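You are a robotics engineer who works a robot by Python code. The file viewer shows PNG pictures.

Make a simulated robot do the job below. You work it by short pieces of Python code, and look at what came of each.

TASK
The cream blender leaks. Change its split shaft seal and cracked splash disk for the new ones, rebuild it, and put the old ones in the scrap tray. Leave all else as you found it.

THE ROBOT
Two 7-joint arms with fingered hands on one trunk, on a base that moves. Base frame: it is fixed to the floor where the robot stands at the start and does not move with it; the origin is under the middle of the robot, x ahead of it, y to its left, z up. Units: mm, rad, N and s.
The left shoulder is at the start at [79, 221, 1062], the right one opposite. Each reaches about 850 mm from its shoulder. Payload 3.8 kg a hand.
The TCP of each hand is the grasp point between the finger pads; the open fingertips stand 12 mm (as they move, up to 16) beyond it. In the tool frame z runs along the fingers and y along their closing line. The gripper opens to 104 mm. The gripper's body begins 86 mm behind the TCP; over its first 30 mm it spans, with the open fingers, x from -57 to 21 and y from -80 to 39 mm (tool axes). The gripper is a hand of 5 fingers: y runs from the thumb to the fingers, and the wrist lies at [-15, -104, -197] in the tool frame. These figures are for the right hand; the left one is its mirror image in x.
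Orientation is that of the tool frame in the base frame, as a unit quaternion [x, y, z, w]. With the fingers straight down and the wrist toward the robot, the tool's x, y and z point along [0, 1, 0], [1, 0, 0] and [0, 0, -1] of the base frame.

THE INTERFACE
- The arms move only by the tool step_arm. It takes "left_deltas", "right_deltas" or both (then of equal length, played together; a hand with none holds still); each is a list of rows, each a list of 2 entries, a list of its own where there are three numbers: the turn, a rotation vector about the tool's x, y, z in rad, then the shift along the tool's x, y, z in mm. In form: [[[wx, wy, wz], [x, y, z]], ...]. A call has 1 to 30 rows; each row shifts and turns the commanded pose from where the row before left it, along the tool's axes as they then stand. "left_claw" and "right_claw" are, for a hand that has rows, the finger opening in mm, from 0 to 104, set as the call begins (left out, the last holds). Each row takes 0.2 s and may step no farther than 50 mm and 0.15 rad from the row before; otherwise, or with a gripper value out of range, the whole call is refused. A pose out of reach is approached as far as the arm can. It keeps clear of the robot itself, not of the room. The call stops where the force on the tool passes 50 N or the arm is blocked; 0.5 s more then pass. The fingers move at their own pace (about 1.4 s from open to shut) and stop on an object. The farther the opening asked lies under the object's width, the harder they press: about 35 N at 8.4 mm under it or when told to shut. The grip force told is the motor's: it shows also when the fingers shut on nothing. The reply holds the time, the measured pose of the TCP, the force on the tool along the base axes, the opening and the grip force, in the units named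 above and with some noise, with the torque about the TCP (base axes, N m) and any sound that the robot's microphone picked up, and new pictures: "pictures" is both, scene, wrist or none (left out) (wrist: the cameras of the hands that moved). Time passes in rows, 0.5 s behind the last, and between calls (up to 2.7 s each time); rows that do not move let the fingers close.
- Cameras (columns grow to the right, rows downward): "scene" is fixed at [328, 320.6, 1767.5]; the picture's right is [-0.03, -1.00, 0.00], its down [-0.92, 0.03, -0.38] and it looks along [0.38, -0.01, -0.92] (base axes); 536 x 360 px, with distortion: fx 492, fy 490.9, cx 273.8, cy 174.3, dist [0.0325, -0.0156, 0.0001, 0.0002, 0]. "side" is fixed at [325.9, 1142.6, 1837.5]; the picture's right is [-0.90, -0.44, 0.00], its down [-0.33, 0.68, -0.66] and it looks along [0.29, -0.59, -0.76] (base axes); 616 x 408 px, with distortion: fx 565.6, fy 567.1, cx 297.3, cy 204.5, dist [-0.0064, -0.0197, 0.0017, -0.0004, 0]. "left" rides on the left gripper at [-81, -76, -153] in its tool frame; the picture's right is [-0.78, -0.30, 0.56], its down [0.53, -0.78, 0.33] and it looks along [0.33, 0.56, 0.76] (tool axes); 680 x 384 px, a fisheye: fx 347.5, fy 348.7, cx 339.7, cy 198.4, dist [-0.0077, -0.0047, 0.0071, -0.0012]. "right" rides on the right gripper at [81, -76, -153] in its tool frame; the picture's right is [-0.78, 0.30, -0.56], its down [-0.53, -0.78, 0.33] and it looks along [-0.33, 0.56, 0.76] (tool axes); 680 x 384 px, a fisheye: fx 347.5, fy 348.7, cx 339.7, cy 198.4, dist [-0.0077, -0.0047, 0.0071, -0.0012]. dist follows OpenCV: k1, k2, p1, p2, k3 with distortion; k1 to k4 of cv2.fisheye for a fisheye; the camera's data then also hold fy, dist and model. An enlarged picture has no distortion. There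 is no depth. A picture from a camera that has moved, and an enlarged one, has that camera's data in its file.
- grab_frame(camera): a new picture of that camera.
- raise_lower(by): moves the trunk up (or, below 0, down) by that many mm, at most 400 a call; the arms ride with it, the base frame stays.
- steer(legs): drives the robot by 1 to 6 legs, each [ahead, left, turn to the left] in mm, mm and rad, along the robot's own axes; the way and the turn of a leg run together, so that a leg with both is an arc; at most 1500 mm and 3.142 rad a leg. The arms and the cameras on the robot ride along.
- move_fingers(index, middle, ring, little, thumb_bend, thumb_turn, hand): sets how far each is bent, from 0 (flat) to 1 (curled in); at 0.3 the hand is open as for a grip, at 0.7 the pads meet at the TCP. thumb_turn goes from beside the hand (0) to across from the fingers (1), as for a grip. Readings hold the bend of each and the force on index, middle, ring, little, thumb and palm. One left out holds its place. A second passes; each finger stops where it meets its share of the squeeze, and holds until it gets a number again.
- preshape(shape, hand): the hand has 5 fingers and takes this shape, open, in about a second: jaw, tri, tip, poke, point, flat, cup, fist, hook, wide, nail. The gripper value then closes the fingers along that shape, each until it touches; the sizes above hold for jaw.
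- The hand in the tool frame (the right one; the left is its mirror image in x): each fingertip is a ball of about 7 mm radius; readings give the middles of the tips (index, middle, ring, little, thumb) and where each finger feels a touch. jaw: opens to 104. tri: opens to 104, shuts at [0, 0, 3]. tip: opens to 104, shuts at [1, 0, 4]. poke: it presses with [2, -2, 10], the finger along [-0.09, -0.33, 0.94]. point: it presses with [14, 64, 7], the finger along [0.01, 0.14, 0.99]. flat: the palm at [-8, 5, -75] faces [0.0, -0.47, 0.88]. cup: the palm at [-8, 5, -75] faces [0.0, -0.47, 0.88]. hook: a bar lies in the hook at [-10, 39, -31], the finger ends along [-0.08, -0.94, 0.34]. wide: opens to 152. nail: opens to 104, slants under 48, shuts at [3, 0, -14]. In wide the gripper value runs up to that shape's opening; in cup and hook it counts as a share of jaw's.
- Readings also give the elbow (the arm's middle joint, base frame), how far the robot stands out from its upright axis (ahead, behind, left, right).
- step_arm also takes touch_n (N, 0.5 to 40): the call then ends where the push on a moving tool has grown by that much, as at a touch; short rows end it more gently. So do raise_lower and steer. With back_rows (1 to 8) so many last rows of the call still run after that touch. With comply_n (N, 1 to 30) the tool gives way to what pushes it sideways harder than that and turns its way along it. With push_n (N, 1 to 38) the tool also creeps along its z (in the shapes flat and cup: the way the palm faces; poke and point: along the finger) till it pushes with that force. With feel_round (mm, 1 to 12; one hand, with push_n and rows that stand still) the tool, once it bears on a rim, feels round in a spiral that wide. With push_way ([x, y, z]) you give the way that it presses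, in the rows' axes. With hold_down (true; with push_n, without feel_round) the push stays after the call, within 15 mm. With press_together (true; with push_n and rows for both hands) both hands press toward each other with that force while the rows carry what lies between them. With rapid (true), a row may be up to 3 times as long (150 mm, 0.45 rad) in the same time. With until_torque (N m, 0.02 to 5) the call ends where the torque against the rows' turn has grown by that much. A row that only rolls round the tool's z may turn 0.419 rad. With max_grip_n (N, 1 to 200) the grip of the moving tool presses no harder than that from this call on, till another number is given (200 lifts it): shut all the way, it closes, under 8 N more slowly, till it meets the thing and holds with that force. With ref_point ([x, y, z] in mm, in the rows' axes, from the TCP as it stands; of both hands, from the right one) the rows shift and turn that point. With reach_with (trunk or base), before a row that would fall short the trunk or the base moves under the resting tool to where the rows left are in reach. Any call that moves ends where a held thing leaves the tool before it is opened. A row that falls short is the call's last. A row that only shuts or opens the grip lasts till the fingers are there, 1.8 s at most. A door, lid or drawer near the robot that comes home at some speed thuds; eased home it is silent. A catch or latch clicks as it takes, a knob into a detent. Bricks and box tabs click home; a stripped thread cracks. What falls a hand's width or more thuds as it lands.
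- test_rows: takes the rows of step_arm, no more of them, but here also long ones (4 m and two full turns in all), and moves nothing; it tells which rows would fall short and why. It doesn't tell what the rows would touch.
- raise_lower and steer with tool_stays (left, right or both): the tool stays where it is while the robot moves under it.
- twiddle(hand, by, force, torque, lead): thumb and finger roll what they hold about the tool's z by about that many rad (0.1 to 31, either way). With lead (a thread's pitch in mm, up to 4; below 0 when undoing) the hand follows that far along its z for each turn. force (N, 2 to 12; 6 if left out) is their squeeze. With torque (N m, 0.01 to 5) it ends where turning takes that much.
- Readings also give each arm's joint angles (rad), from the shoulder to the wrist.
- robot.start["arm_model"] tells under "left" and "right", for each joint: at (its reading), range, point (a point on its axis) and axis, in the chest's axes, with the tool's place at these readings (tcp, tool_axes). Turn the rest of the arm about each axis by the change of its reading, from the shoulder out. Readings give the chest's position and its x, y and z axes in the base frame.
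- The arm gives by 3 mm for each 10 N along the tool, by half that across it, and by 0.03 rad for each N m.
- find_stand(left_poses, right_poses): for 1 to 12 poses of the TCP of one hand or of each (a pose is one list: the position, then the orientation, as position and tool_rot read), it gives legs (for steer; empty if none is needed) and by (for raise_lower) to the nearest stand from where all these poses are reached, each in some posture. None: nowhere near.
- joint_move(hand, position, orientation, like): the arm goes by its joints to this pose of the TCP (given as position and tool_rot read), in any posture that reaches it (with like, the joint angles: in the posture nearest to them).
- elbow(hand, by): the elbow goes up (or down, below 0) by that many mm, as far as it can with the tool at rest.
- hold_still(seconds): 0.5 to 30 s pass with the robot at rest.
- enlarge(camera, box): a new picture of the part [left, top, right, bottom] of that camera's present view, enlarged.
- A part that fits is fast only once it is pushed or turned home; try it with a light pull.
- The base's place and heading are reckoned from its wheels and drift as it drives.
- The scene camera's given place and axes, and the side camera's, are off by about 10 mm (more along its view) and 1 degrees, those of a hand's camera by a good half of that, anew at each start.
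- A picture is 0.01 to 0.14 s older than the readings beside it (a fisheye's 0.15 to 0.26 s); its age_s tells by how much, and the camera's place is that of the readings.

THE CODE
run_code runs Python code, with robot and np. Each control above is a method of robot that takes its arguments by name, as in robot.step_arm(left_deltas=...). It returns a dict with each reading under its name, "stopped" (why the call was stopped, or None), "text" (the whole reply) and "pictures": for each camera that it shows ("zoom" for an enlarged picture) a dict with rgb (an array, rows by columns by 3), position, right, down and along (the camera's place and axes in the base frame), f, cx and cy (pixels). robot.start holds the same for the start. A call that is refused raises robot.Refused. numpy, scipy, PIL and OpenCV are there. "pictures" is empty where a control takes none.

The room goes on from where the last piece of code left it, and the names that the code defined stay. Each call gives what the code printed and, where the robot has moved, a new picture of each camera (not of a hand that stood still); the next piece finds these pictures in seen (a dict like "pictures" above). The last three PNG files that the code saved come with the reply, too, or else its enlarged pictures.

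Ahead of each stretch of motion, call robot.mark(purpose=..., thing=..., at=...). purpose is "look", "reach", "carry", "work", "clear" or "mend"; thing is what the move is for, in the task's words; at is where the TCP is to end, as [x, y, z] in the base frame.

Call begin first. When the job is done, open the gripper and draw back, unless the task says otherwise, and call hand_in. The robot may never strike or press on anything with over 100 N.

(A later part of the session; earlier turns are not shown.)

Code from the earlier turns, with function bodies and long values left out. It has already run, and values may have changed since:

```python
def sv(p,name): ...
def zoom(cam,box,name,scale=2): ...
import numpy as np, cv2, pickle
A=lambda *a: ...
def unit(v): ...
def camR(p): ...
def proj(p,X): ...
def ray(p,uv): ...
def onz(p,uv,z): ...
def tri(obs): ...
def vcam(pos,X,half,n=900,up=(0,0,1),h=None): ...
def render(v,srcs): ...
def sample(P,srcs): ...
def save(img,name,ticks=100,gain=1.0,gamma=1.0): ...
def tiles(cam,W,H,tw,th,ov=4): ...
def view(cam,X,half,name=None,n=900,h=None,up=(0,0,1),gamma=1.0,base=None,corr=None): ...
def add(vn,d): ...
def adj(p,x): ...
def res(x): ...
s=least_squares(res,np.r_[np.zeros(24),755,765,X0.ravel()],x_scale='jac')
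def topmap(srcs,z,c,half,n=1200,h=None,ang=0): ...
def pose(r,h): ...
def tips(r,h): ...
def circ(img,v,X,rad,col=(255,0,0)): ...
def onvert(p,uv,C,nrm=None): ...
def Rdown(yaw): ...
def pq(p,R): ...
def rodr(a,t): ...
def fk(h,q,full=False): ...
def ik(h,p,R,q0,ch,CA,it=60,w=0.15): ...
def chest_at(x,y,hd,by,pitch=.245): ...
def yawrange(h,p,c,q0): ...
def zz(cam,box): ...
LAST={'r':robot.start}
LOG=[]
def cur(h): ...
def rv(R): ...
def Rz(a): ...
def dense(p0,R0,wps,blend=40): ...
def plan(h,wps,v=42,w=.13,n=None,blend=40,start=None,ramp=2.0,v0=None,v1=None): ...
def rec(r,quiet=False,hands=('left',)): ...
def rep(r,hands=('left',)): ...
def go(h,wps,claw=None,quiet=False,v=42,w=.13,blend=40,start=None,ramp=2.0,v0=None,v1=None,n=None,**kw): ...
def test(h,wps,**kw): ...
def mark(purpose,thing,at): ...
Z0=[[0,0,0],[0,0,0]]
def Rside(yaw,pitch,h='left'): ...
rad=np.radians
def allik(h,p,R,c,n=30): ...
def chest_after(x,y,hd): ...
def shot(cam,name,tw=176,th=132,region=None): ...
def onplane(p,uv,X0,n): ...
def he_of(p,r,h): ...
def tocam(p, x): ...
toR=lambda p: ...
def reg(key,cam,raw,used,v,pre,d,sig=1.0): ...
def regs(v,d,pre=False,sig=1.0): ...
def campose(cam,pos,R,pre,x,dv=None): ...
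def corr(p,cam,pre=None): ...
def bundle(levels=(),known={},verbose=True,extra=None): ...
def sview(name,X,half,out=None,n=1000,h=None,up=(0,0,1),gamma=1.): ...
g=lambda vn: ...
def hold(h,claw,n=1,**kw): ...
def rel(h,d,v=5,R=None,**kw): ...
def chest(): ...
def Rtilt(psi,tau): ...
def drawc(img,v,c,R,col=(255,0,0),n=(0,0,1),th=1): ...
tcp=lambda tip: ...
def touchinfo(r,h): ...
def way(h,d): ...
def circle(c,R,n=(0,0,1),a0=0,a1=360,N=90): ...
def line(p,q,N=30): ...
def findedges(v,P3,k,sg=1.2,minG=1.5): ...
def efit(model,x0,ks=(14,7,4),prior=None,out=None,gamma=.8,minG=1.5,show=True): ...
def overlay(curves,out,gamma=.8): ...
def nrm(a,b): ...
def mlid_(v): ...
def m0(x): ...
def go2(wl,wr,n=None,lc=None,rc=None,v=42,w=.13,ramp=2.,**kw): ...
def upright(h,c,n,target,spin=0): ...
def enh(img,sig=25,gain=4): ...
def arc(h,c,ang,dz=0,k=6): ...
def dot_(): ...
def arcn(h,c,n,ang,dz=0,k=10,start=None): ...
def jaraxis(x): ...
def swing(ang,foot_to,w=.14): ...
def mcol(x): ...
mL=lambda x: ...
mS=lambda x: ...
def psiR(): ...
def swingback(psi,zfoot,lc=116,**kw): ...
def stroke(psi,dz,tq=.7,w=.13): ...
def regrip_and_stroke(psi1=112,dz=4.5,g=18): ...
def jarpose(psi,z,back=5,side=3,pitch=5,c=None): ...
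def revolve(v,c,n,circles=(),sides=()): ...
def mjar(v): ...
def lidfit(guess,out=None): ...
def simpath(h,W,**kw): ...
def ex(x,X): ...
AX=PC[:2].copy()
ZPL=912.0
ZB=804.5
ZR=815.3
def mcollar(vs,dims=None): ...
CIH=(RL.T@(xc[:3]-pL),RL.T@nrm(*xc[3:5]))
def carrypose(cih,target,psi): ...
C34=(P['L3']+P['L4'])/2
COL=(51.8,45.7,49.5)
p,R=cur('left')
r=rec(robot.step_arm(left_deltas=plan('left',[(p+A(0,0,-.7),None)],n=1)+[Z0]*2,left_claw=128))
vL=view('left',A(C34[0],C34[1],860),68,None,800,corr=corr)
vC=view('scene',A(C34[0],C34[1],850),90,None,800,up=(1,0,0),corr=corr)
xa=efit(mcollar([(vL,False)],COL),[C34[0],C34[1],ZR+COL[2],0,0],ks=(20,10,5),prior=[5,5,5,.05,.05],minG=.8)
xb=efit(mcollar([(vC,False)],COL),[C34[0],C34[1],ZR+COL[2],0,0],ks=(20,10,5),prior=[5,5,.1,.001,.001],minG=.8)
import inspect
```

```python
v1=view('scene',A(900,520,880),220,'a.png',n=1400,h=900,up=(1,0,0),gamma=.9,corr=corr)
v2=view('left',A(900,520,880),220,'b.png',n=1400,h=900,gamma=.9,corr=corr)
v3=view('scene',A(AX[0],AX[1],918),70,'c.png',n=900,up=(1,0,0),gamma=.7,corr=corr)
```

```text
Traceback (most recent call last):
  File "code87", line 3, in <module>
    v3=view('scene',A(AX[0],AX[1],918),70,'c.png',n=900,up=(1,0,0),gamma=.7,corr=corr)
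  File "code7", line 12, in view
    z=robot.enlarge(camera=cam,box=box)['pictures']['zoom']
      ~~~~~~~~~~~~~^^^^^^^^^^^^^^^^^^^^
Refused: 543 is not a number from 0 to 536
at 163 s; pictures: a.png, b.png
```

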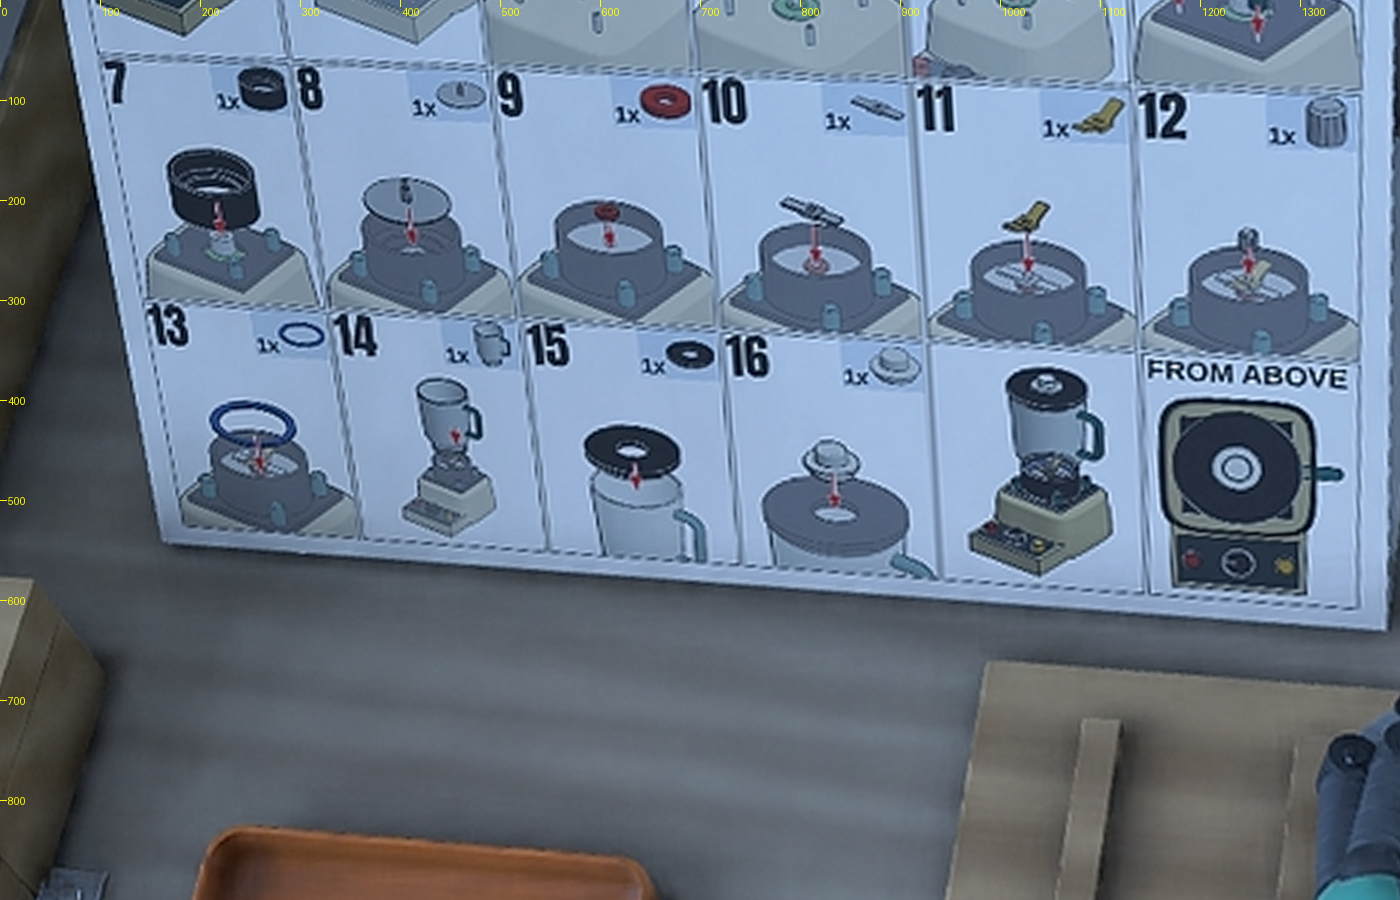

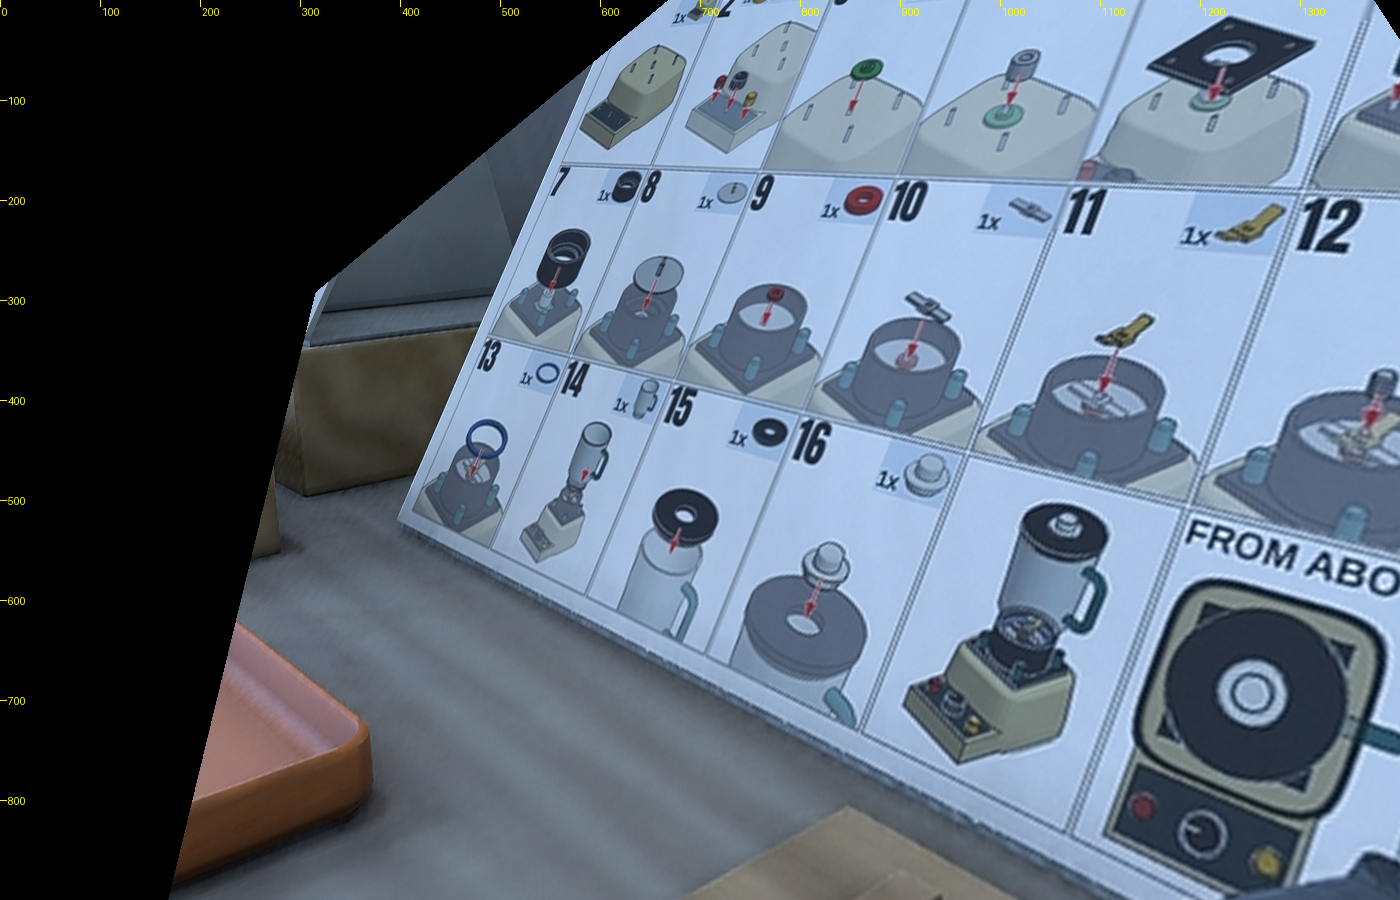

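```python
vR=view('right',A(AX[0],AX[1],915),34,'a.png',n=1100,gamma=.6,corr=corr)
v3=view('side',A(AX[0],AX[1],918),80,'b.png',n=900,gamma=.7,corr=corr)
v1=view('scene',A(925,500,975),130,'c.png',n=1500,h=600,up=(1,0,0),gamma=.9,corr=corr)
print(vR['position'])
```

```text
[ 624.46 -486.71 1083.38]
at 163 s; pictures: a.png, b.png, c.png
```

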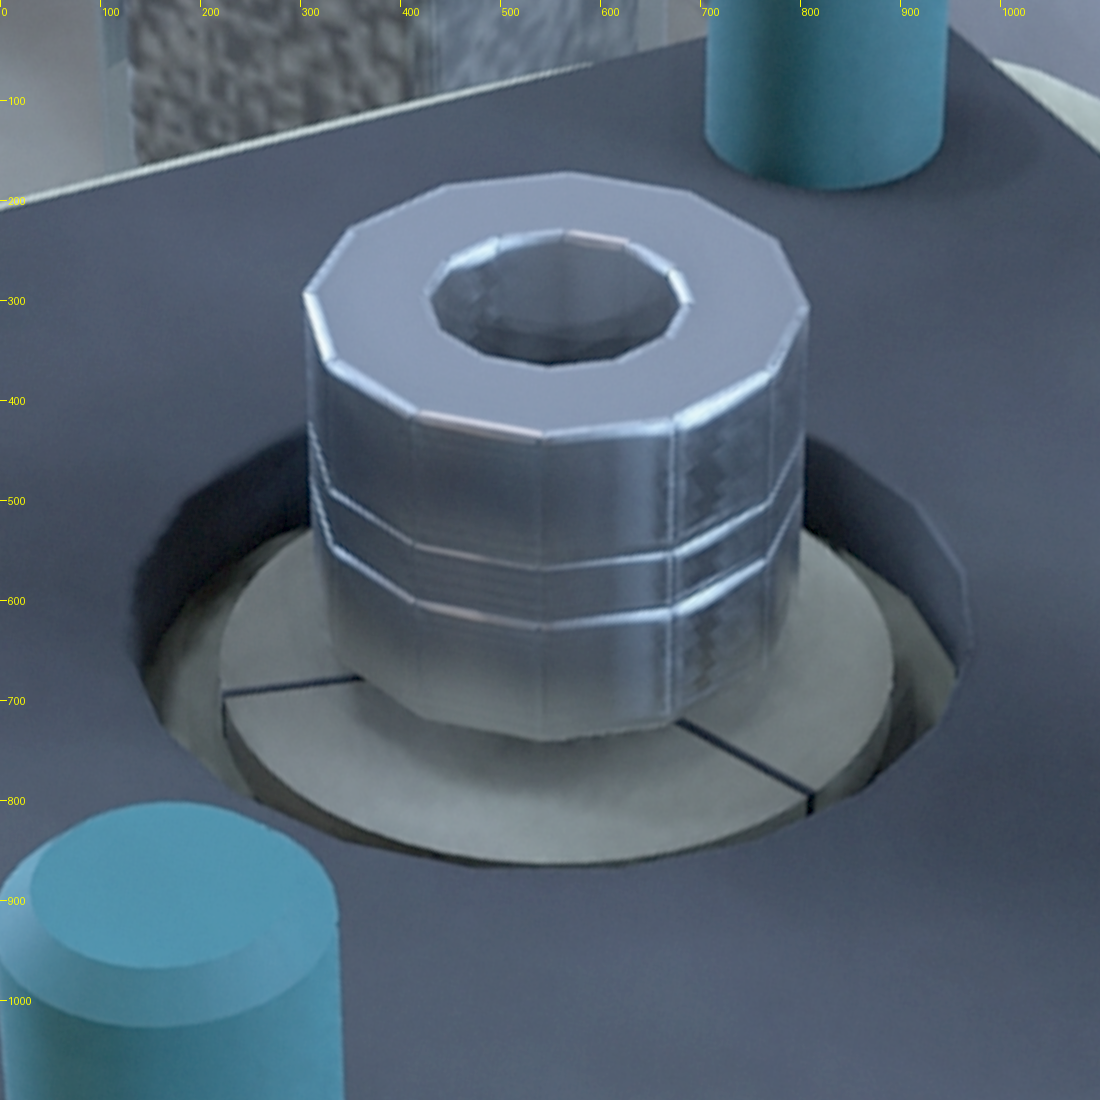

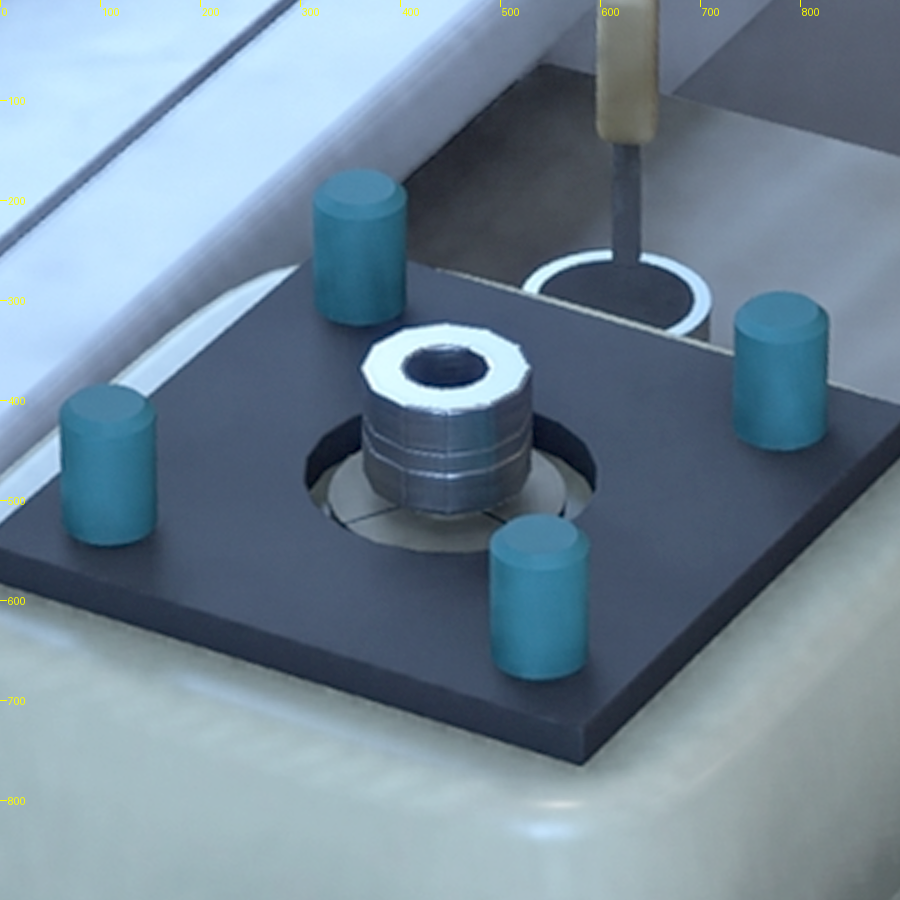

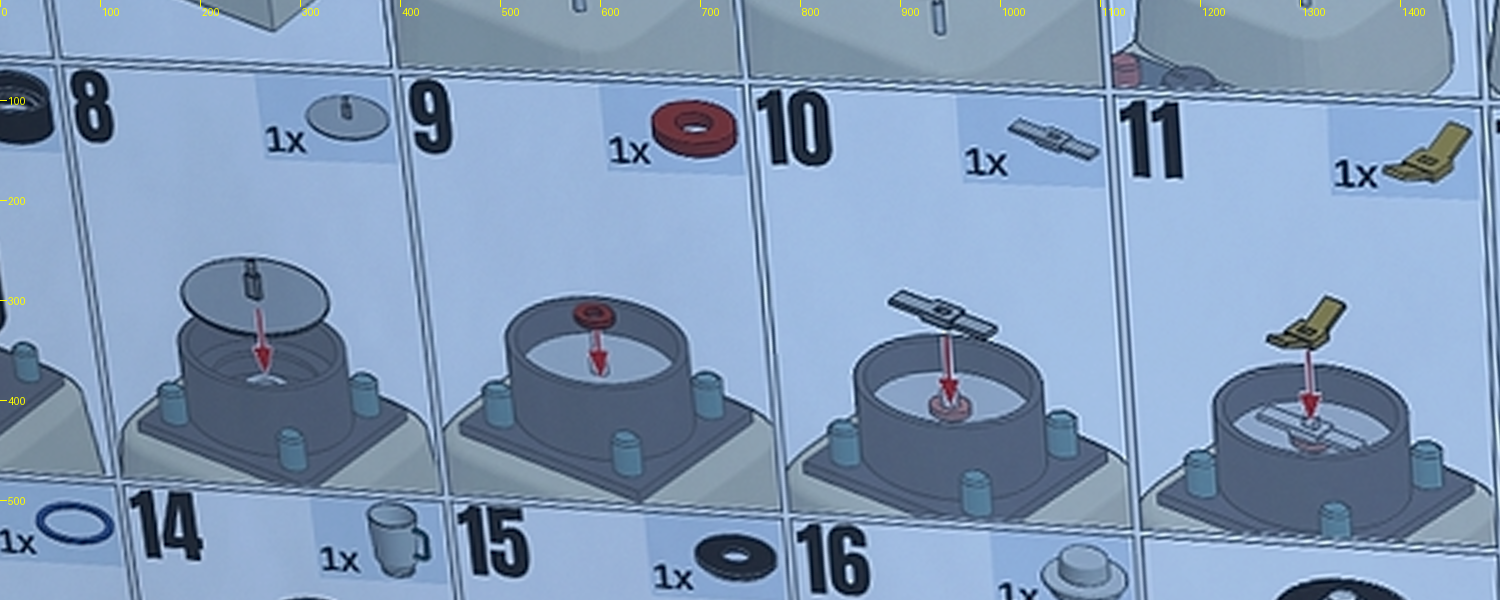

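```python
top=A([(305,293),(352,227),(443,184),(570,172),(693,190),(778,238),(808,305),(771,371),(672,420),(543,437),(415,415),(331,360)])
for z in (928,930,931,932):
    Q=onz(vR,top,z); c=Q.mean(0); print(z,c,np.linalg.norm(Q-c,axis=1).round(1),np.degrees(np.arctan2(*(Q-c)[:,1::-1].T)).round(0))
def cfit(Q):
    M=np.c_[2*Q[:,:2],np.ones(len(Q))]; s=np.linalg.lstsq(M,(Q[:,:2]**2).sum(1),rcond=None)[0]; return s[:2],np.sqrt(s[2]+s[0]**2+s[1]**2)
bot=A([(330,655),(415,716),(541,741),(668,722),(765,668)])
dsk=A([(222,650),(250,575),(232,715),(300,790),(400,838),(550,862),(700,843),(810,793),(870,735),(892,660),(865,575)])
hole=A([(131,610),(145,550),(190,495),(265,448),(840,452),(920,503),(965,570),(973,650),(945,725),(880,785),(770,838),(630,865),(490,866),(160,722)])
for nm,U,zs in(('bot',bot,(908,910,912,914)),('dsk',dsk,(905,907,908,909,910)),('hole',hole,(911,912,913))):
    for z in zs: print(nm,z,*cfit(onz(vR,U,z)))
vn=view('side',A(662.1,415.3,820),32,'a.png',n=900,gamma=.7,corr=corr)
vm=view('scene',A(662.1,415.3,820),32,'b.png',n=900,up=(1,0,0),gamma=.7,corr=corr)
```

```text
928 [ 783.25 -292.37  928.  ] [15.6 15.5 15.7 15.4 15.8 15.7 15.5 15.4 15.3 15.6 15.7 15.4] [ 139.  107.   79.   48.   17.  -12.  -42.  -72. -103. -132. -162.  168.]
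930 [ 781.21 -294.87  930.  ] [15.4 15.3 15.5 15.2 15.6 15.5 15.3 15.2 15.1 15.4 15.5 15.2] [ 139.  107.   79.   48.   17.  -12.  -42.  -72. -103. -132. -162.  168.]
931 [ 780.18 -296.12  931.  ] [15.3 15.2 15.4 15.1 15.5 15.4 15.2 15.1 15.  15.3 15.4 15.1] [ 139.  107.   79.   48.   17.  -12.  -42.  -72. -103. -132. -162.  168.]
932 [ 779.16 -297.37  932.  ] [15.2 15.1 15.3 15.  15.4 15.3 15.1 15.  14.9 15.2 15.3 15. ] [ 139.  107.   79.   48.   17.  -12.  -42.  -72. -103. -132. -162.  168.]
bot 908 [ 780.85 -294.87] 15.339494539469742
bot 910 [ 779.07 -297.05] 15.164569562284433
bot 912 [ 777.29 -299.24] 14.9896445851124
bot 914 [ 775.5  -301.43] 14.814719607913842
dsk 905 [ 779.95 -296.47] 21.465358891341456
dsk 907 [ 778.2  -298.61] 21.224693860511927
dsk 908 [ 777.33 -299.67] 21.104361345095565
dsk 909 [ 776.46 -300.74] 20.984028829674994
dsk 910 [ 775.59 -301.81] 20.86369631426583
hole 911 [ 777.23 -299.27] 26.229460954851707
hole 912 [ 776.34 -300.36] 26.07730352053051
hole 913 [ 775.46 -301.45] 25.925146086234164
at 163 s; pictures: a.png, b.png
```

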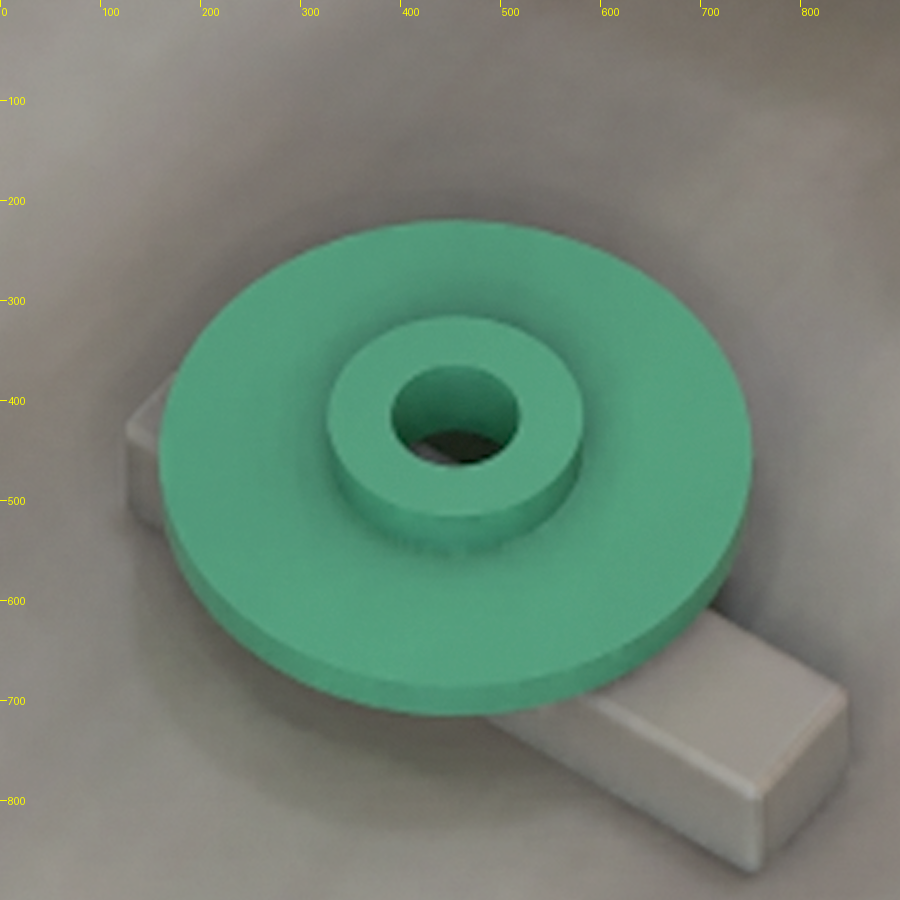

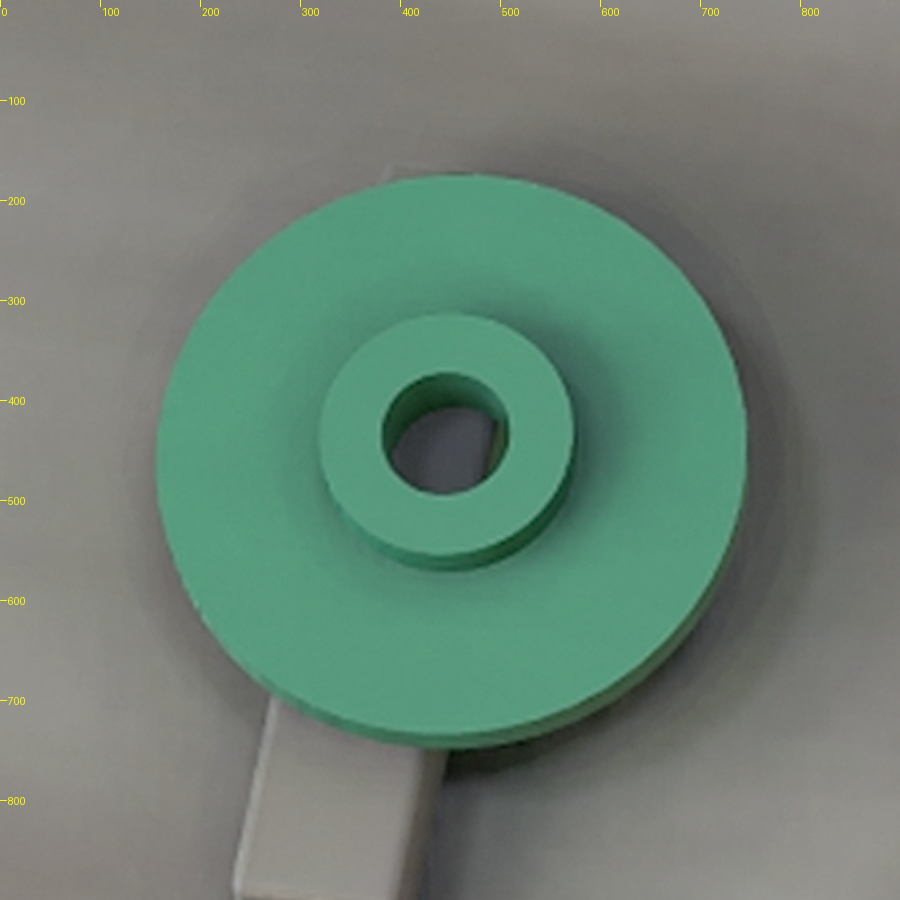

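```python
p,R=cur('left')
YC=rad(-39)
W=[(p+A(-5,9,70),R,45),(A(745,150,1030),Rside(rad(-75),rad(50)),90),(A(AX[0]-3,AX[1]+40,1030),Rdown(YC+rad(4)),40),(A(AX[0],AX[1],985),Rdown(YC))]
test('left',W,v=45,w=.13,v0=(16,25))
print(simpath('left',W,v=45,w=.13,v0=(16,25)))
```

```text
21 left hand would fall short: row 12, 13, 14, 15, 16, 17, 18, 19, 20 (row 12: joint 2, 5 at its end (1 is at the shoulder); short by 23.0 mm and 0.052 rad; another posture of the arm reaches the last pose; with reach_with the robot looks for a place from which the rows are in reach)
left fingertips at the last pose, as now bent (base frame): [[830.0, -348.0, 987.0], [840.0, -335.0, 985.0], [852.0, -322.0, 989.0], [859.0, -307.0, 1010.0], [722.0, -254.0, 987.0]]
[(array([742.8, 249.8, 855.5]), array([[-0.18,  0.87,  0.47],
       [ 0.3 ,  0.5 , -0.81],
       [-0.94, -0.  , -0.35]])), (array([742.53, 250.29, 859.32]), array([[-0.18,  0.87,  0.47],
       [ 0.3 ,  0.5 , -0.81],
       [-0.94, -0.  , -0.35]])), (array([741.71, 251.76, 870.77]), array([[-0.18,  0.87,  0.47],
       [ 0.3 ,  0.5 , -0.81],
       [-0.94, -0.  , -0.35]])), (array([740.61, 253.62, 886.34]), array([[-0.18,  0.87,  0.47],
       [ 0.3 ,  0.5 , -0.81],
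       [-0.94, -0.  , -0.35]])), (array([739.36, 252.12, 911.96]), array([[-0.18,  0.87,  0.47],
       [ 0.3 ,  0.5 , -0.81],
       [-0.94, -0.  , -0.35]])), (array([739.2 , 240.31, 940.05]), array([[-0.19,  0.88,  0.43],
       [ 0.36,  0.47, -0.8 ],
       [-0.91,  0.01, -0.41]])), (array([740.26, 221.65, 961.18]), array([[-0.2 ,  0.91,  0.37],
       [ 0.46,  0.42, -0.78],
       [-0.86,  0.01, -0.51]])), (array([741.83, 197.97, 983.66]), array([[-0.21,  0.93,  0.3 ],
       [ 0.56,  0.37, -0.74],
       [-0.8 ,  0.02, -0.6 ]])), (array([ 743.74,  169.64, 1004.51]), array([[-0.21,  0.95,  0.24],
       [ 0.65,  0.32, -0.69],
       [-0.73,  0.01, -0.69]])), (array([ 746.36,  132.  , 1021.47]), array([[-0.2 ,  0.96,  0.17],
       [ 0.73,  0.26, -0.63],
       [-0.65,  0.  , -0.76]])), (array([ 748.52,  101.4 , 1028.23]), array([[-0.12,  0.98,  0.12],
       [ 0.8 ,  0.17, -0.57],
       [-0.59,  0.03, -0.81]])), (array([ 751.42,   61.18, 1030.  ]), array([[-0.04,  1.  ,  0.08],
       [ 0.85,  0.08, -0.52],
       [-0.52,  0.05, -0.85]])), (array([ 754.55,   17.88, 1030.  ]), array([[ 0.05,  1.  ,  0.05],
       [ 0.89, -0.02, -0.46],
       [-0.46,  0.07, -0.89]])), (array([ 757.68,  -25.41, 1030.  ]), array([[ 0.13,  0.99,  0.03],
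       [ 0.91, -0.11, -0.39],
       [-0.39,  0.08, -0.92]])), (array([ 760.81,  -68.7 , 1030.  ]), array([[ 0.22,  0.98,  0.01],
       [ 0.92, -0.2 , -0.33],
       [-0.32,  0.08, -0.95]])), (array([ 763.94, -112.  , 1030.  ]), array([[ 0.3 ,  0.95, -0.01],
       [ 0.92, -0.29, -0.25],
       [-0.24,  0.07, -0.97]])), (array([ 767.07, -155.29, 1030.  ]), array([[ 0.39,  0.92, -0.01],
       [ 0.91, -0.38, -0.18],
       [-0.17,  0.06, -0.98]])), (array([ 770.2 , -198.58, 1030.  ]), array([[ 0.47,  0.88, -0.01],
       [ 0.88, -0.47, -0.1 ],
       [-0.1 ,  0.04, -0.99]])), (array([ 772.76, -233.95, 1028.83]), array([[ 0.55,  0.84, -0.  ],
       [ 0.84, -0.55, -0.03],
       [-0.02,  0.01, -1.  ]])), (array([ 775.25, -267.98, 1015.42]), array([[ 0.59,  0.81, -0.  ],
       [ 0.81, -0.59,  0.  ],
       [-0.  ,  0.  , -1.  ]])), (array([ 777.  , -291.47,  993.1 ]), array([[ 0.62,  0.78, -0.  ],
       [ 0.78, -0.62,  0.  ],
       [-0.  ,  0.  , -1.  ]])), (array([ 777.54, -298.67,  985.  ]), array([[ 0.63,  0.78, -0.  ],
       [ 0.78, -0.63,  0.  ],
       [-0.  ,  0.  , -1.  ]]))]
at 163 s; pictures: scene, side
```

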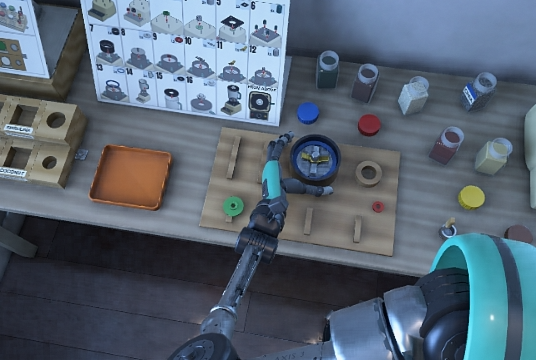

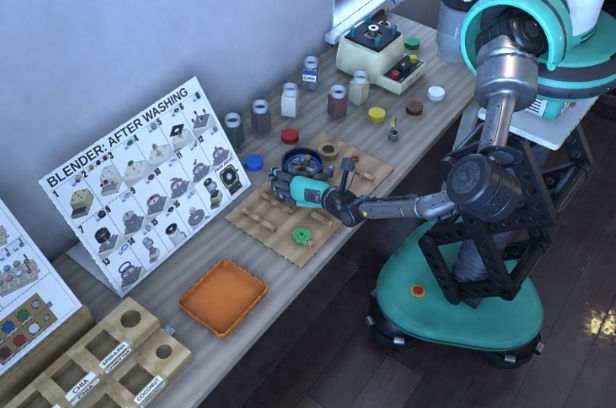

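```python
AM=robot.start['arm_model']['left']; print(AM.keys() if isinstance(AM,dict) else type(AM))
print(AM)
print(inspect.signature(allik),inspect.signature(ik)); print(chest())
for nm,pp,ya in (('bl',A(AX[0],AX[1],925),-39),('bl',A(AX[0],AX[1],925),-80),('bl',A(AX[0],AX[1],925),0),('S1',A(662,415,825),0),('S1',A(662,415,825),-39),('ring',A(724,130,830),-39)):
    s=allik('left',pp,Rdown(rad(ya)),chest(),n=30); print(nm,ya); print(np.round(s,2) if len(s) else s)
```

```text
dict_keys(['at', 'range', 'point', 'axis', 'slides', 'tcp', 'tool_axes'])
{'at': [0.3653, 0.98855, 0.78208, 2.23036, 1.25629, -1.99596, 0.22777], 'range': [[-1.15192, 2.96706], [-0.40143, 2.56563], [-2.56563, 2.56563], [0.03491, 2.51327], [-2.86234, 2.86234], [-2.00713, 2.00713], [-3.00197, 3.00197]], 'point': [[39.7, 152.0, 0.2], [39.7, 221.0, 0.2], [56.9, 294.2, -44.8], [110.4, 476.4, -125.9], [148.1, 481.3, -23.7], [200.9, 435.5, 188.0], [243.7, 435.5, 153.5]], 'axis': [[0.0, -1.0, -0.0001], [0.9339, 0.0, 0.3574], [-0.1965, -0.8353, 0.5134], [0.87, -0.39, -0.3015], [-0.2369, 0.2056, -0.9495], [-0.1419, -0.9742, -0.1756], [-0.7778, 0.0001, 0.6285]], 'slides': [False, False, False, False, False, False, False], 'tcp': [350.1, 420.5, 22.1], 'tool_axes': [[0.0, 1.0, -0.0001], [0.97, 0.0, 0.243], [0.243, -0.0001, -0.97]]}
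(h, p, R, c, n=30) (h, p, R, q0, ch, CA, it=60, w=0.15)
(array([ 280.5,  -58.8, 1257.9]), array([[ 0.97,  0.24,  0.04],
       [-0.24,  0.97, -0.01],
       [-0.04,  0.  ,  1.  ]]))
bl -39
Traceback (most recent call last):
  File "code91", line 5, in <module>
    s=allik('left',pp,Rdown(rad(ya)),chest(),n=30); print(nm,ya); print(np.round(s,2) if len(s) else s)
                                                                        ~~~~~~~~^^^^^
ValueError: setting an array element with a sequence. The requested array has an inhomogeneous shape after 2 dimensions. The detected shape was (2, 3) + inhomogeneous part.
at 163 s; pictures: none, as the robot has not moved
```

```python
print(s)
r_=ik('left',*cur('left'),A(LAST['r']['left_joint angles']),*chest()); print(r_)
print(fk('left',A(LAST['r']['left_joint angles']),True))
for l in LOG[-14:]: print(l['time_s'],l['left_position'],l['left_joint angles'],l['left_elbow'])
```

```text
[(array([ 1.19,  0.17, -1.43,  1.39,  0.66, -1.11,  0.88]), np.float64(0.5684208568757287), array([[ 355.71,   79.12, 1256.34],
       [ 372.37,  146.08, 1256.34],
       [ 452.26,  141.22, 1220.65],
       [ 637.58,  100.34, 1139.24],
       [ 677.56,   -0.16, 1125.48],
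       [ 705.9 , -221.26, 1122.2 ],
       [ 731.62, -242.14, 1078.33]])), (array([ 1.55,  0.13, -1.89,  1.39, -2.2 ,  0.87, -1.99]), np.float64(0.5359655972366232), array([[ 355.71,   79.12, 1256.34],
       [ 372.38,  146.08, 1256.34],
       [ 459.32,  136.57, 1250.84],
       [ 658.43,   86.52, 1228.71],
       [ 693.68,  -10.83, 1194.49],
       [ 705.91, -221.38, 1122.26],
       [ 731.62, -242.14, 1078.33]]))]
(array([-0.84,  0.84,  0.22,  1.73,  0.43,  0.36,  1.73]), np.float64(1.1368683772161603e-13), np.float64(0.3087421206928963), array([[ 355.71,   79.12, 1256.34],
       [ 372.36,  146.08, 1256.34],
       [ 344.16,  220.4 , 1219.47],
       [ 300.91,  392.7 , 1114.22],
       [ 378.94,  399.56, 1038.35],
       [ 557.22,  362.06,  909.85],
       [ 606.49,  343.  ,  894.66]]))
(array([ 390.57,  411.34, -385.44]), array([[-0.2 ,  0.72,  0.67],
       [ 0.25,  0.7 , -0.67],
       [-0.95,  0.03, -0.32]]), array([[  39.7 ,  152.  ,    0.2 ],
       [  39.69,  221.  ,    0.2 ],
       [   2.35,  294.41,  -29.71],
       [ -63.49,  468.03, -120.05],
       [   8.61,  487.22, -199.57],
       [ 181.12,  475.41, -340.29],
       [ 234.16,  468.84, -353.13]]), array([[ 0.  , -1.  , -0.  ],
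       [ 0.63,  0.  , -0.78],
       [ 0.43, -0.84,  0.34],
       [-0.55, -0.54, -0.63],
       [-0.77,  0.05,  0.63],
       [-0.15, -0.98, -0.1 ],
       [-0.96,  0.12,  0.23]]))
135.4 [781.2, -293.6, 950.5] [0.565, 0.237, -0.695, 1.349, 1.443, -0.644, 0.325] [544.1, 156.8, 1018.9]
136.0 [780.8, -293.7, 950.5] [0.565, 0.237, -0.695, 1.349, 1.44, -0.642, 0.328] [544.4, 159.1, 1016.7]
137.4 [779.8, -294.1, 951.1] [0.56, 0.237, -0.693, 1.353, 1.449, -0.642, 0.316] [541.3, 156.5, 1018.6]
138.6 [781.6, -294.5, 951.0] [0.565, 0.239, -0.696, 1.353, 1.44, -0.646, 0.333] [544.9, 155.7, 1018.5]
142.1 [781.4, -294.6, 950.5] [0.567, 0.243, -0.696, 1.363, 1.433, -0.646, 0.351] [545.6, 154.2, 1016.5]
143.1 [781.2, -294.6, 950.5] [0.567, 0.243, -0.698, 1.363, 1.431, -0.646, 0.353] [545.6, 154.2, 1016.5]
145.3 [781.4, -294.5, 950.7] [0.565, 0.237, -0.696, 1.349, 1.442, -0.646, 0.332] [543.5, 154.5, 1019.9]
146.5 [781.4, -294.5, 950.7] [0.565, 0.237, -0.696, 1.349, 1.442, -0.644, 0.33] [543.5, 154.5, 1019.9]
148.4 [781.3, -294.3, 950.7] [0.564, 0.237, -0.696, 1.347, 1.442, -0.644, 0.332] [546.5, 155.1, 1019.9]
152.8 [781.3, -294.1, 950.6] [0.564, 0.237, -0.696, 1.347, 1.443, -0.642, 0.33] [547.1, 153.3, 1019.8]
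154.3 [780.4, -292.3, 974.5] [0.583, 0.262, -0.7, 1.408, 1.396, -0.66, 0.424] [548.6, 158.2, 1023.0]
158.8 [743.1, 252.1, 867.0] [-0.953, 0.997, 0.211, 1.773, 0.845, 0.429, 1.443] [321.5, 414.6, 1150.1]
160.8 [742.9, 249.8, 855.9] [-0.897, 0.991, 0.15, 1.731, 0.833, 0.449, 1.44] [325.5, 411.9, 1139.0]
162.5 [742.8, 249.8, 855.5] [-0.895, 0.993, 0.148, 1.73, 0.833, 0.449, 1.443] [329.2, 414.4, 1142.4]
at 163 s; pictures: none, as the robot has not moved
```

```python
ch,CA=chest(); q0=A(LAST['r']['left_joint angles'])
def fkw(h,q):
    ch,CA=chest(); p,R=fk(h,q)[:2]; return ch+CA@p,CA@R
print(fkw('left',q0),cur('left'))
qa=ik('left',p+A(-5,9,70),R,q0,ch,CA)[0]
qb=ik('left',A(AX[0],AX[1],1000),Rdown(YC),A(1.19,.17,-1.43,1.39,.66,-1.11,.88),ch,CA)[0]; print(qa,qb)
for t in np.linspace(0,1,9):
    pp,RR=fkw('left',qa+(qb-qa)*t); print(round(t,2),pp,RR[:,2],'yaw',np.degrees(np.arctan2(RR[1,1],RR[0,1])).round())
for Rm in (Rdown(rad(10)),Rdown(rad(-10)),Rdown(rad(25))):
    W=[(p+A(-5,9,70),R,45),(A(735,170,1020),Rm,90),(A(AX[0]-3,AX[1]+40,1030),Rdown(YC+rad(4)),40),(A(AX[0],AX[1],985),Rdown(YC))]
    test('left',W,v=45,w=.14,v0=(16,25))
dot_()
```

```text
(array([741.88, 250.28, 855.5 ]), array([[-0.17,  0.87,  0.47],
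       [ 0.3 ,  0.5 , -0.81],
       [-0.94,  0.  , -0.35]])) (array([742.8, 249.8, 855.5]), array([[-0.18,  0.87,  0.47],
       [ 0.3 ,  0.5 , -0.81],
       [-0.94, -0.  , -0.35]]))
[-1.02  0.76  0.52  1.94 -0.02  0.26  2.22] [ 1.34  0.19 -1.41  1.47  0.8  -1.21  0.89]
0.0 [737.86 258.8  925.52] [ 0.47 -0.81 -0.35] yaw 30.0
0.12 [778.6  216.45 888.13] [ 0.54 -0.78 -0.32] yaw 36.0
0.25 [818.56 132.48 864.26] [ 0.51 -0.8  -0.32] yaw 35.0
0.38 [847.69  17.86 866.21] [ 0.38 -0.86 -0.34] yaw 28.0
0.5 [ 853.72 -105.86  893.28] [ 0.18 -0.9  -0.4 ] yaw 16.0
0.62 [ 833.22 -213.85  931.3 ] [-0.04 -0.85 -0.53] yaw 1.0
0.75 [ 798.45 -286.33  962.82] [-0.18 -0.67 -0.72] yaw -14.0
0.88 [ 773.08 -314.02  981.57] [-0.17 -0.37 -0.91] yaw -28.0
1.0 [ 777.59 -298.64 1000.01] [-0. -0. -1.] yaw -39.0
25 left hand would fall short: row 12, 13, 14, 15, 16, 17, 18, 19, 20, 21, 22, 23, 25 (row 12: joint 2, 5 at its end (1 is at the shoulder); short by 18.0 mm and 0.14 rad; another posture of the arm reaches the last pose; with reach_with the robot looks for a place from which the rows are in reach)
left fingertips at the last pose, as now bent (base frame): [[829.0, -348.0, 986.0], [840.0, -335.0, 984.0], [851.0, -322.0, 988.0], [858.0, -308.0, 1009.0], [722.0, -254.0, 987.0]]
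26 left hand would fall short: row 14, 15, 16, 17, 18, 19, 20, 21, 22, 23, 24, 26 (row 14: joint 2, 5 at its end (1 is at the shoulder); short by 15.0 mm and 0.105 rad; another posture of the arm reaches the last pose; with reach_with the robot looks for a place from which the rows are in reach)
left fingertips at the last pose, as now bent (base frame): [[830.0, -348.0, 986.0], [840.0, -334.0, 984.0], [852.0, -322.0, 988.0], [859.0, -307.0, 1009.0], [722.0, -253.0, 986.0]]
25 left hand would fall short: row 11, 12, 13, 14, 15, 16, 17, 18, 19, 20, 22, 23, 25 (row 11: joint 2, 4, 5 at its end (1 is at the shoulder); short by 16.0 mm and 0.14 rad; another posture of the arm reaches the last pose; with reach_with the robot looks for a place from which the rows are in reach)
left fingertips at the last pose, as now bent (base frame): [[830.0, -348.0, 986.0], [840.0, -335.0, 984.0], [852.0, -322.0, 988.0], [859.0, -307.0, 1009.0], [722.0, -253.0, 987.0]]
at 163 s; pictures: scene, side, z.png
```

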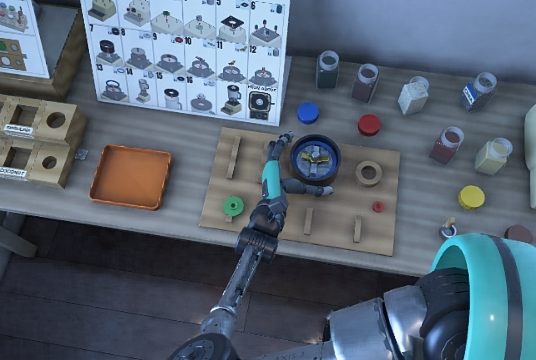

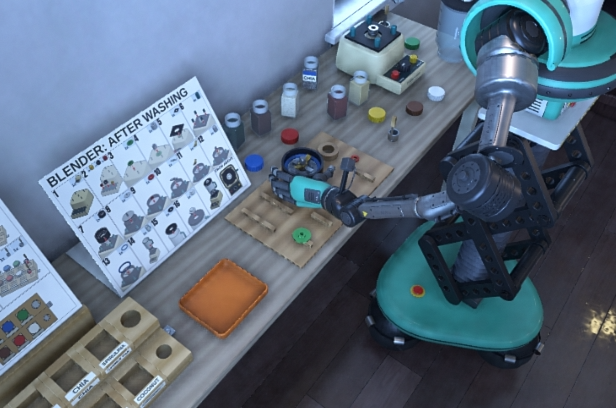

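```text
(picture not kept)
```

```python
def t2(h,W,**kw):
    rows=plan(h,W,**kw); t=robot.test_rows(**{h+'_deltas':rows[:30]})['text'].split(chr(10))[0]; return len(rows),t[:170]
for y1,p1,y2,p2 in ((-75,22,-105,45),(-85,25,-110,50),(-90,22,-115,40),(-70,25,-100,55),(-100,25,-120,50)):
    W=[(p+A(-5,9,70),R,45),(A(750,90,1000),Rside(rad(y1),rad(p1)),90),(A(765,-130,1030),Rside(rad(y2),rad(p2)),60),(A(AX[0]-2,AX[1]+25,1030),Rside(rad(-127),rad(85)),30),(A(AX[0],AX[1],985),Rdown(YC))]
    print(y1,p1,y2,p2,t2('left',W,v=45,w=.14,v0=(16,25)))
```

```text
-75 22 -105 45 (21, 'every row is in reach')
-85 25 -110 50 (21, 'left hand would fall short: row 17, 18, 19, 20, 21 (row 17: joint 1, 2 at its end (1 is at the shoulder); short by 25.0 mm and 0.105 rad; another posture of the arm reach')
-90 22 -115 40 (22, 'every row is in reach')
-70 25 -100 55 (21, 'every row is in reach')
-100 25 -120 50 (21, 'left hand would fall short: row 17, 18, 19, 20, 21 (row 17: joint 1, 2 at its end (1 is at the shoulder); short by 18.0 mm and 0.07 rad; another posture of the arm reache')
at 163 s; pictures: scene, side
```

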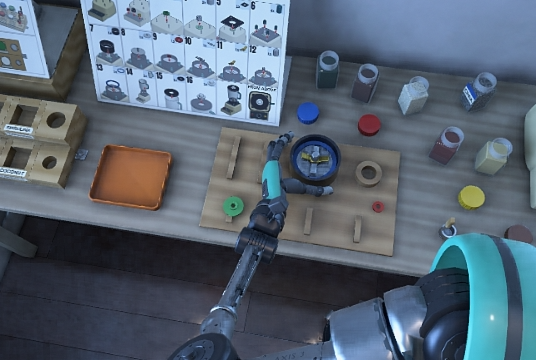

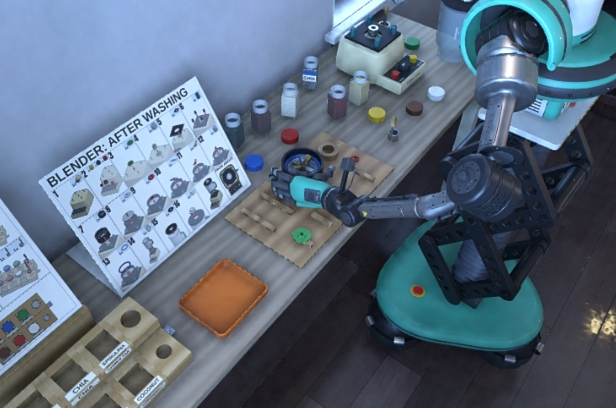

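```python
def simq(h,W,q=None,w_=0.0,**kw):
    ch,CA=chest(); q=A(LAST['r'][h+'_joint angles']) if q is None else q; out=[]
    for pp,RR in simpath(h,W,**kw):
        s=ik(h,pp,RR,q,ch,CA,it=25,w=w_); q=s[0]; out.append(np.r_[q,s[1]])
    return np.array(out)
for y1,p1,y2,p2 in ((-75,22,-105,45),(-90,22,-115,40),(-70,25,-100,55),(-85,20,-112,32),(-80,20,-100,35)):
    W=[(p+A(-5,9,70),R,45),(A(750,90,1000),Rside(rad(y1),rad(p1)),90),(A(765,-130,1030),Rside(rad(y2),rad(p2)),60),(A(AX[0]-2,AX[1]+25,1030),Rside(rad(-127),rad(85)),30),(A(AX[0],AX[1],985),Rdown(YC))]
    print(y1,p1,y2,p2,t2('left',W,v=45,w=.14,v0=(16,25))); print(simq('left',W,v=20,w=.06)[::6].round(2))
    Wx=W+[(A(AX[0],AX[1],925),Rdown(YC),1),(A(AX[0],AX[1],925.1),Rdown(rad(0)),1)]
    print(robot.test_rows(left_deltas=plan('left',W,v=45,w=.14,v0=(16,25))+[[[0,0,0],[0,0,60]]])['text'][:60])
```

```text
-75 22 -105 45 (21, 'every row is in reach')
[[-0.89  0.99  0.14  1.73  0.83  0.45  1.45  0.  ]
 [-1.15  0.94  0.53  2.03  0.71  0.25  1.59 10.25]
 [-0.97  0.98  0.44  2.23  0.7  -0.02  1.54  0.  ]
 [-0.39  1.19 -0.    2.29  0.67 -0.33  1.57  0.  ]
 [ 0.49  0.94 -0.65  2.14  0.9  -0.79  1.2   0.  ]
 [ 0.83  0.63 -0.88  1.97  0.8  -1.12  1.03  0.  ]
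 [ 1.07  0.35 -1.06  1.72  0.73 -1.31  0.86  0.  ]
 [ 1.14  0.14 -1.22  1.46  0.63 -1.29  0.76  0.  ]]
every row is in reach
left fingertips at the last pose, as n
-90 22 -115 40 (22, 'every row is in reach')
[[ -0.89   0.99   0.14   1.73   0.83   0.45   1.45   0.  ]
 [ -1.15   0.96   0.53   1.99   0.6    0.29   1.71  14.8 ]
 [ -1.15   1.21   0.58   2.09   0.22   0.25   2.14   0.04]
 [ -1.04   1.66   0.53   2.13   0.66   0.13   1.83   0.  ]
 [ -1.1    2.17   0.71   2.01   0.95   0.04   1.74   0.  ]
 [ -1.     2.57   0.74   1.9    1.07  -0.18   1.71   7.07]
 [ -1.15   2.57   1.12   1.75   1.22  -0.69   1.29 151.95]
 [ -1.15   2.57   1.12   1.67   1.08  -0.84   1.32 335.97]]
every row is in reach
left fingertips at the last pose, as n
-70 25 -100 55 (21, 'every row is in reach')
[[-0.89  0.99  0.14  1.73  0.83  0.45  1.45  0.  ]
 [-1.15  0.92  0.53  2.05  0.77  0.22  1.52  6.69]
 [-0.88  0.81  0.41  2.29  0.7  -0.2   1.43  0.  ]
 [-0.42  0.93  0.09  2.37  0.58 -0.6   1.46  0.  ]
 [ 0.34  0.84 -0.49  2.25  0.65 -1.04  1.29  0.  ]
 [ 0.73  0.55 -0.78  2.02  0.64 -1.3   1.06  0.  ]
 [ 0.99  0.3  -0.97  1.73  0.63 -1.39  0.82  0.  ]
 [ 1.06  0.11 -1.12  1.46  0.55 -1.33  0.7   0.  ]]
every row is in reach
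left fingertips at the last pose, as n
-85 20 -112 32 (22, 'every row is in reach')
[[ -0.89   0.99   0.14   1.73   0.83   0.45   1.45   0.  ]
 [ -1.15   0.96   0.53   2.     0.62   0.29   1.7   14.02]
 [ -1.12   1.19   0.53   2.12   0.47   0.21   1.9    0.  ]
 [  0.17   1.48  -0.66   2.14   0.45   0.07   2.     0.  ]
 [  1.74   1.07  -2.14   1.99   0.1    0.04   2.53   0.  ]
 [  2.15   0.59  -2.47   1.92   0.21  -0.09   2.63   0.  ]
 [  2.39   0.03  -2.57   1.78   0.52  -0.05   2.6   71.45]
 [  2.48  -0.4   -2.57   1.57   0.32   0.1    3.   194.52]]
every row is in reach
left fingertips at the last pose, as n
-80 20 -100 35 (23, 'every row is in reach')
[[-0.89  0.99  0.14  1.73  0.83  0.45  1.45  0.  ]
 [-1.15  0.95  0.52  2.01  0.66  0.27  1.65 12.72]
 [-1.06  1.11  0.48  2.17  0.63  0.12  1.7   0.  ]
 [-0.39  1.26 -0.05  2.24  0.63 -0.17  1.69  0.  ]
 [ 0.45  1.   -0.7   2.15  0.83 -0.58  1.38  0.  ]
 [ 0.77  0.74 -0.89  2.02  0.8  -0.94  1.18  0.  ]
 [ 1.02  0.49 -1.05  1.83  0.77 -1.19  1.    0.  ]
 [ 1.19  0.24 -1.2   1.58  0.73 -1.31  0.82  0.  ]]
every row is in reach
left fingertips at the last pose, as n
at 163 s; pictures: scene, side
```

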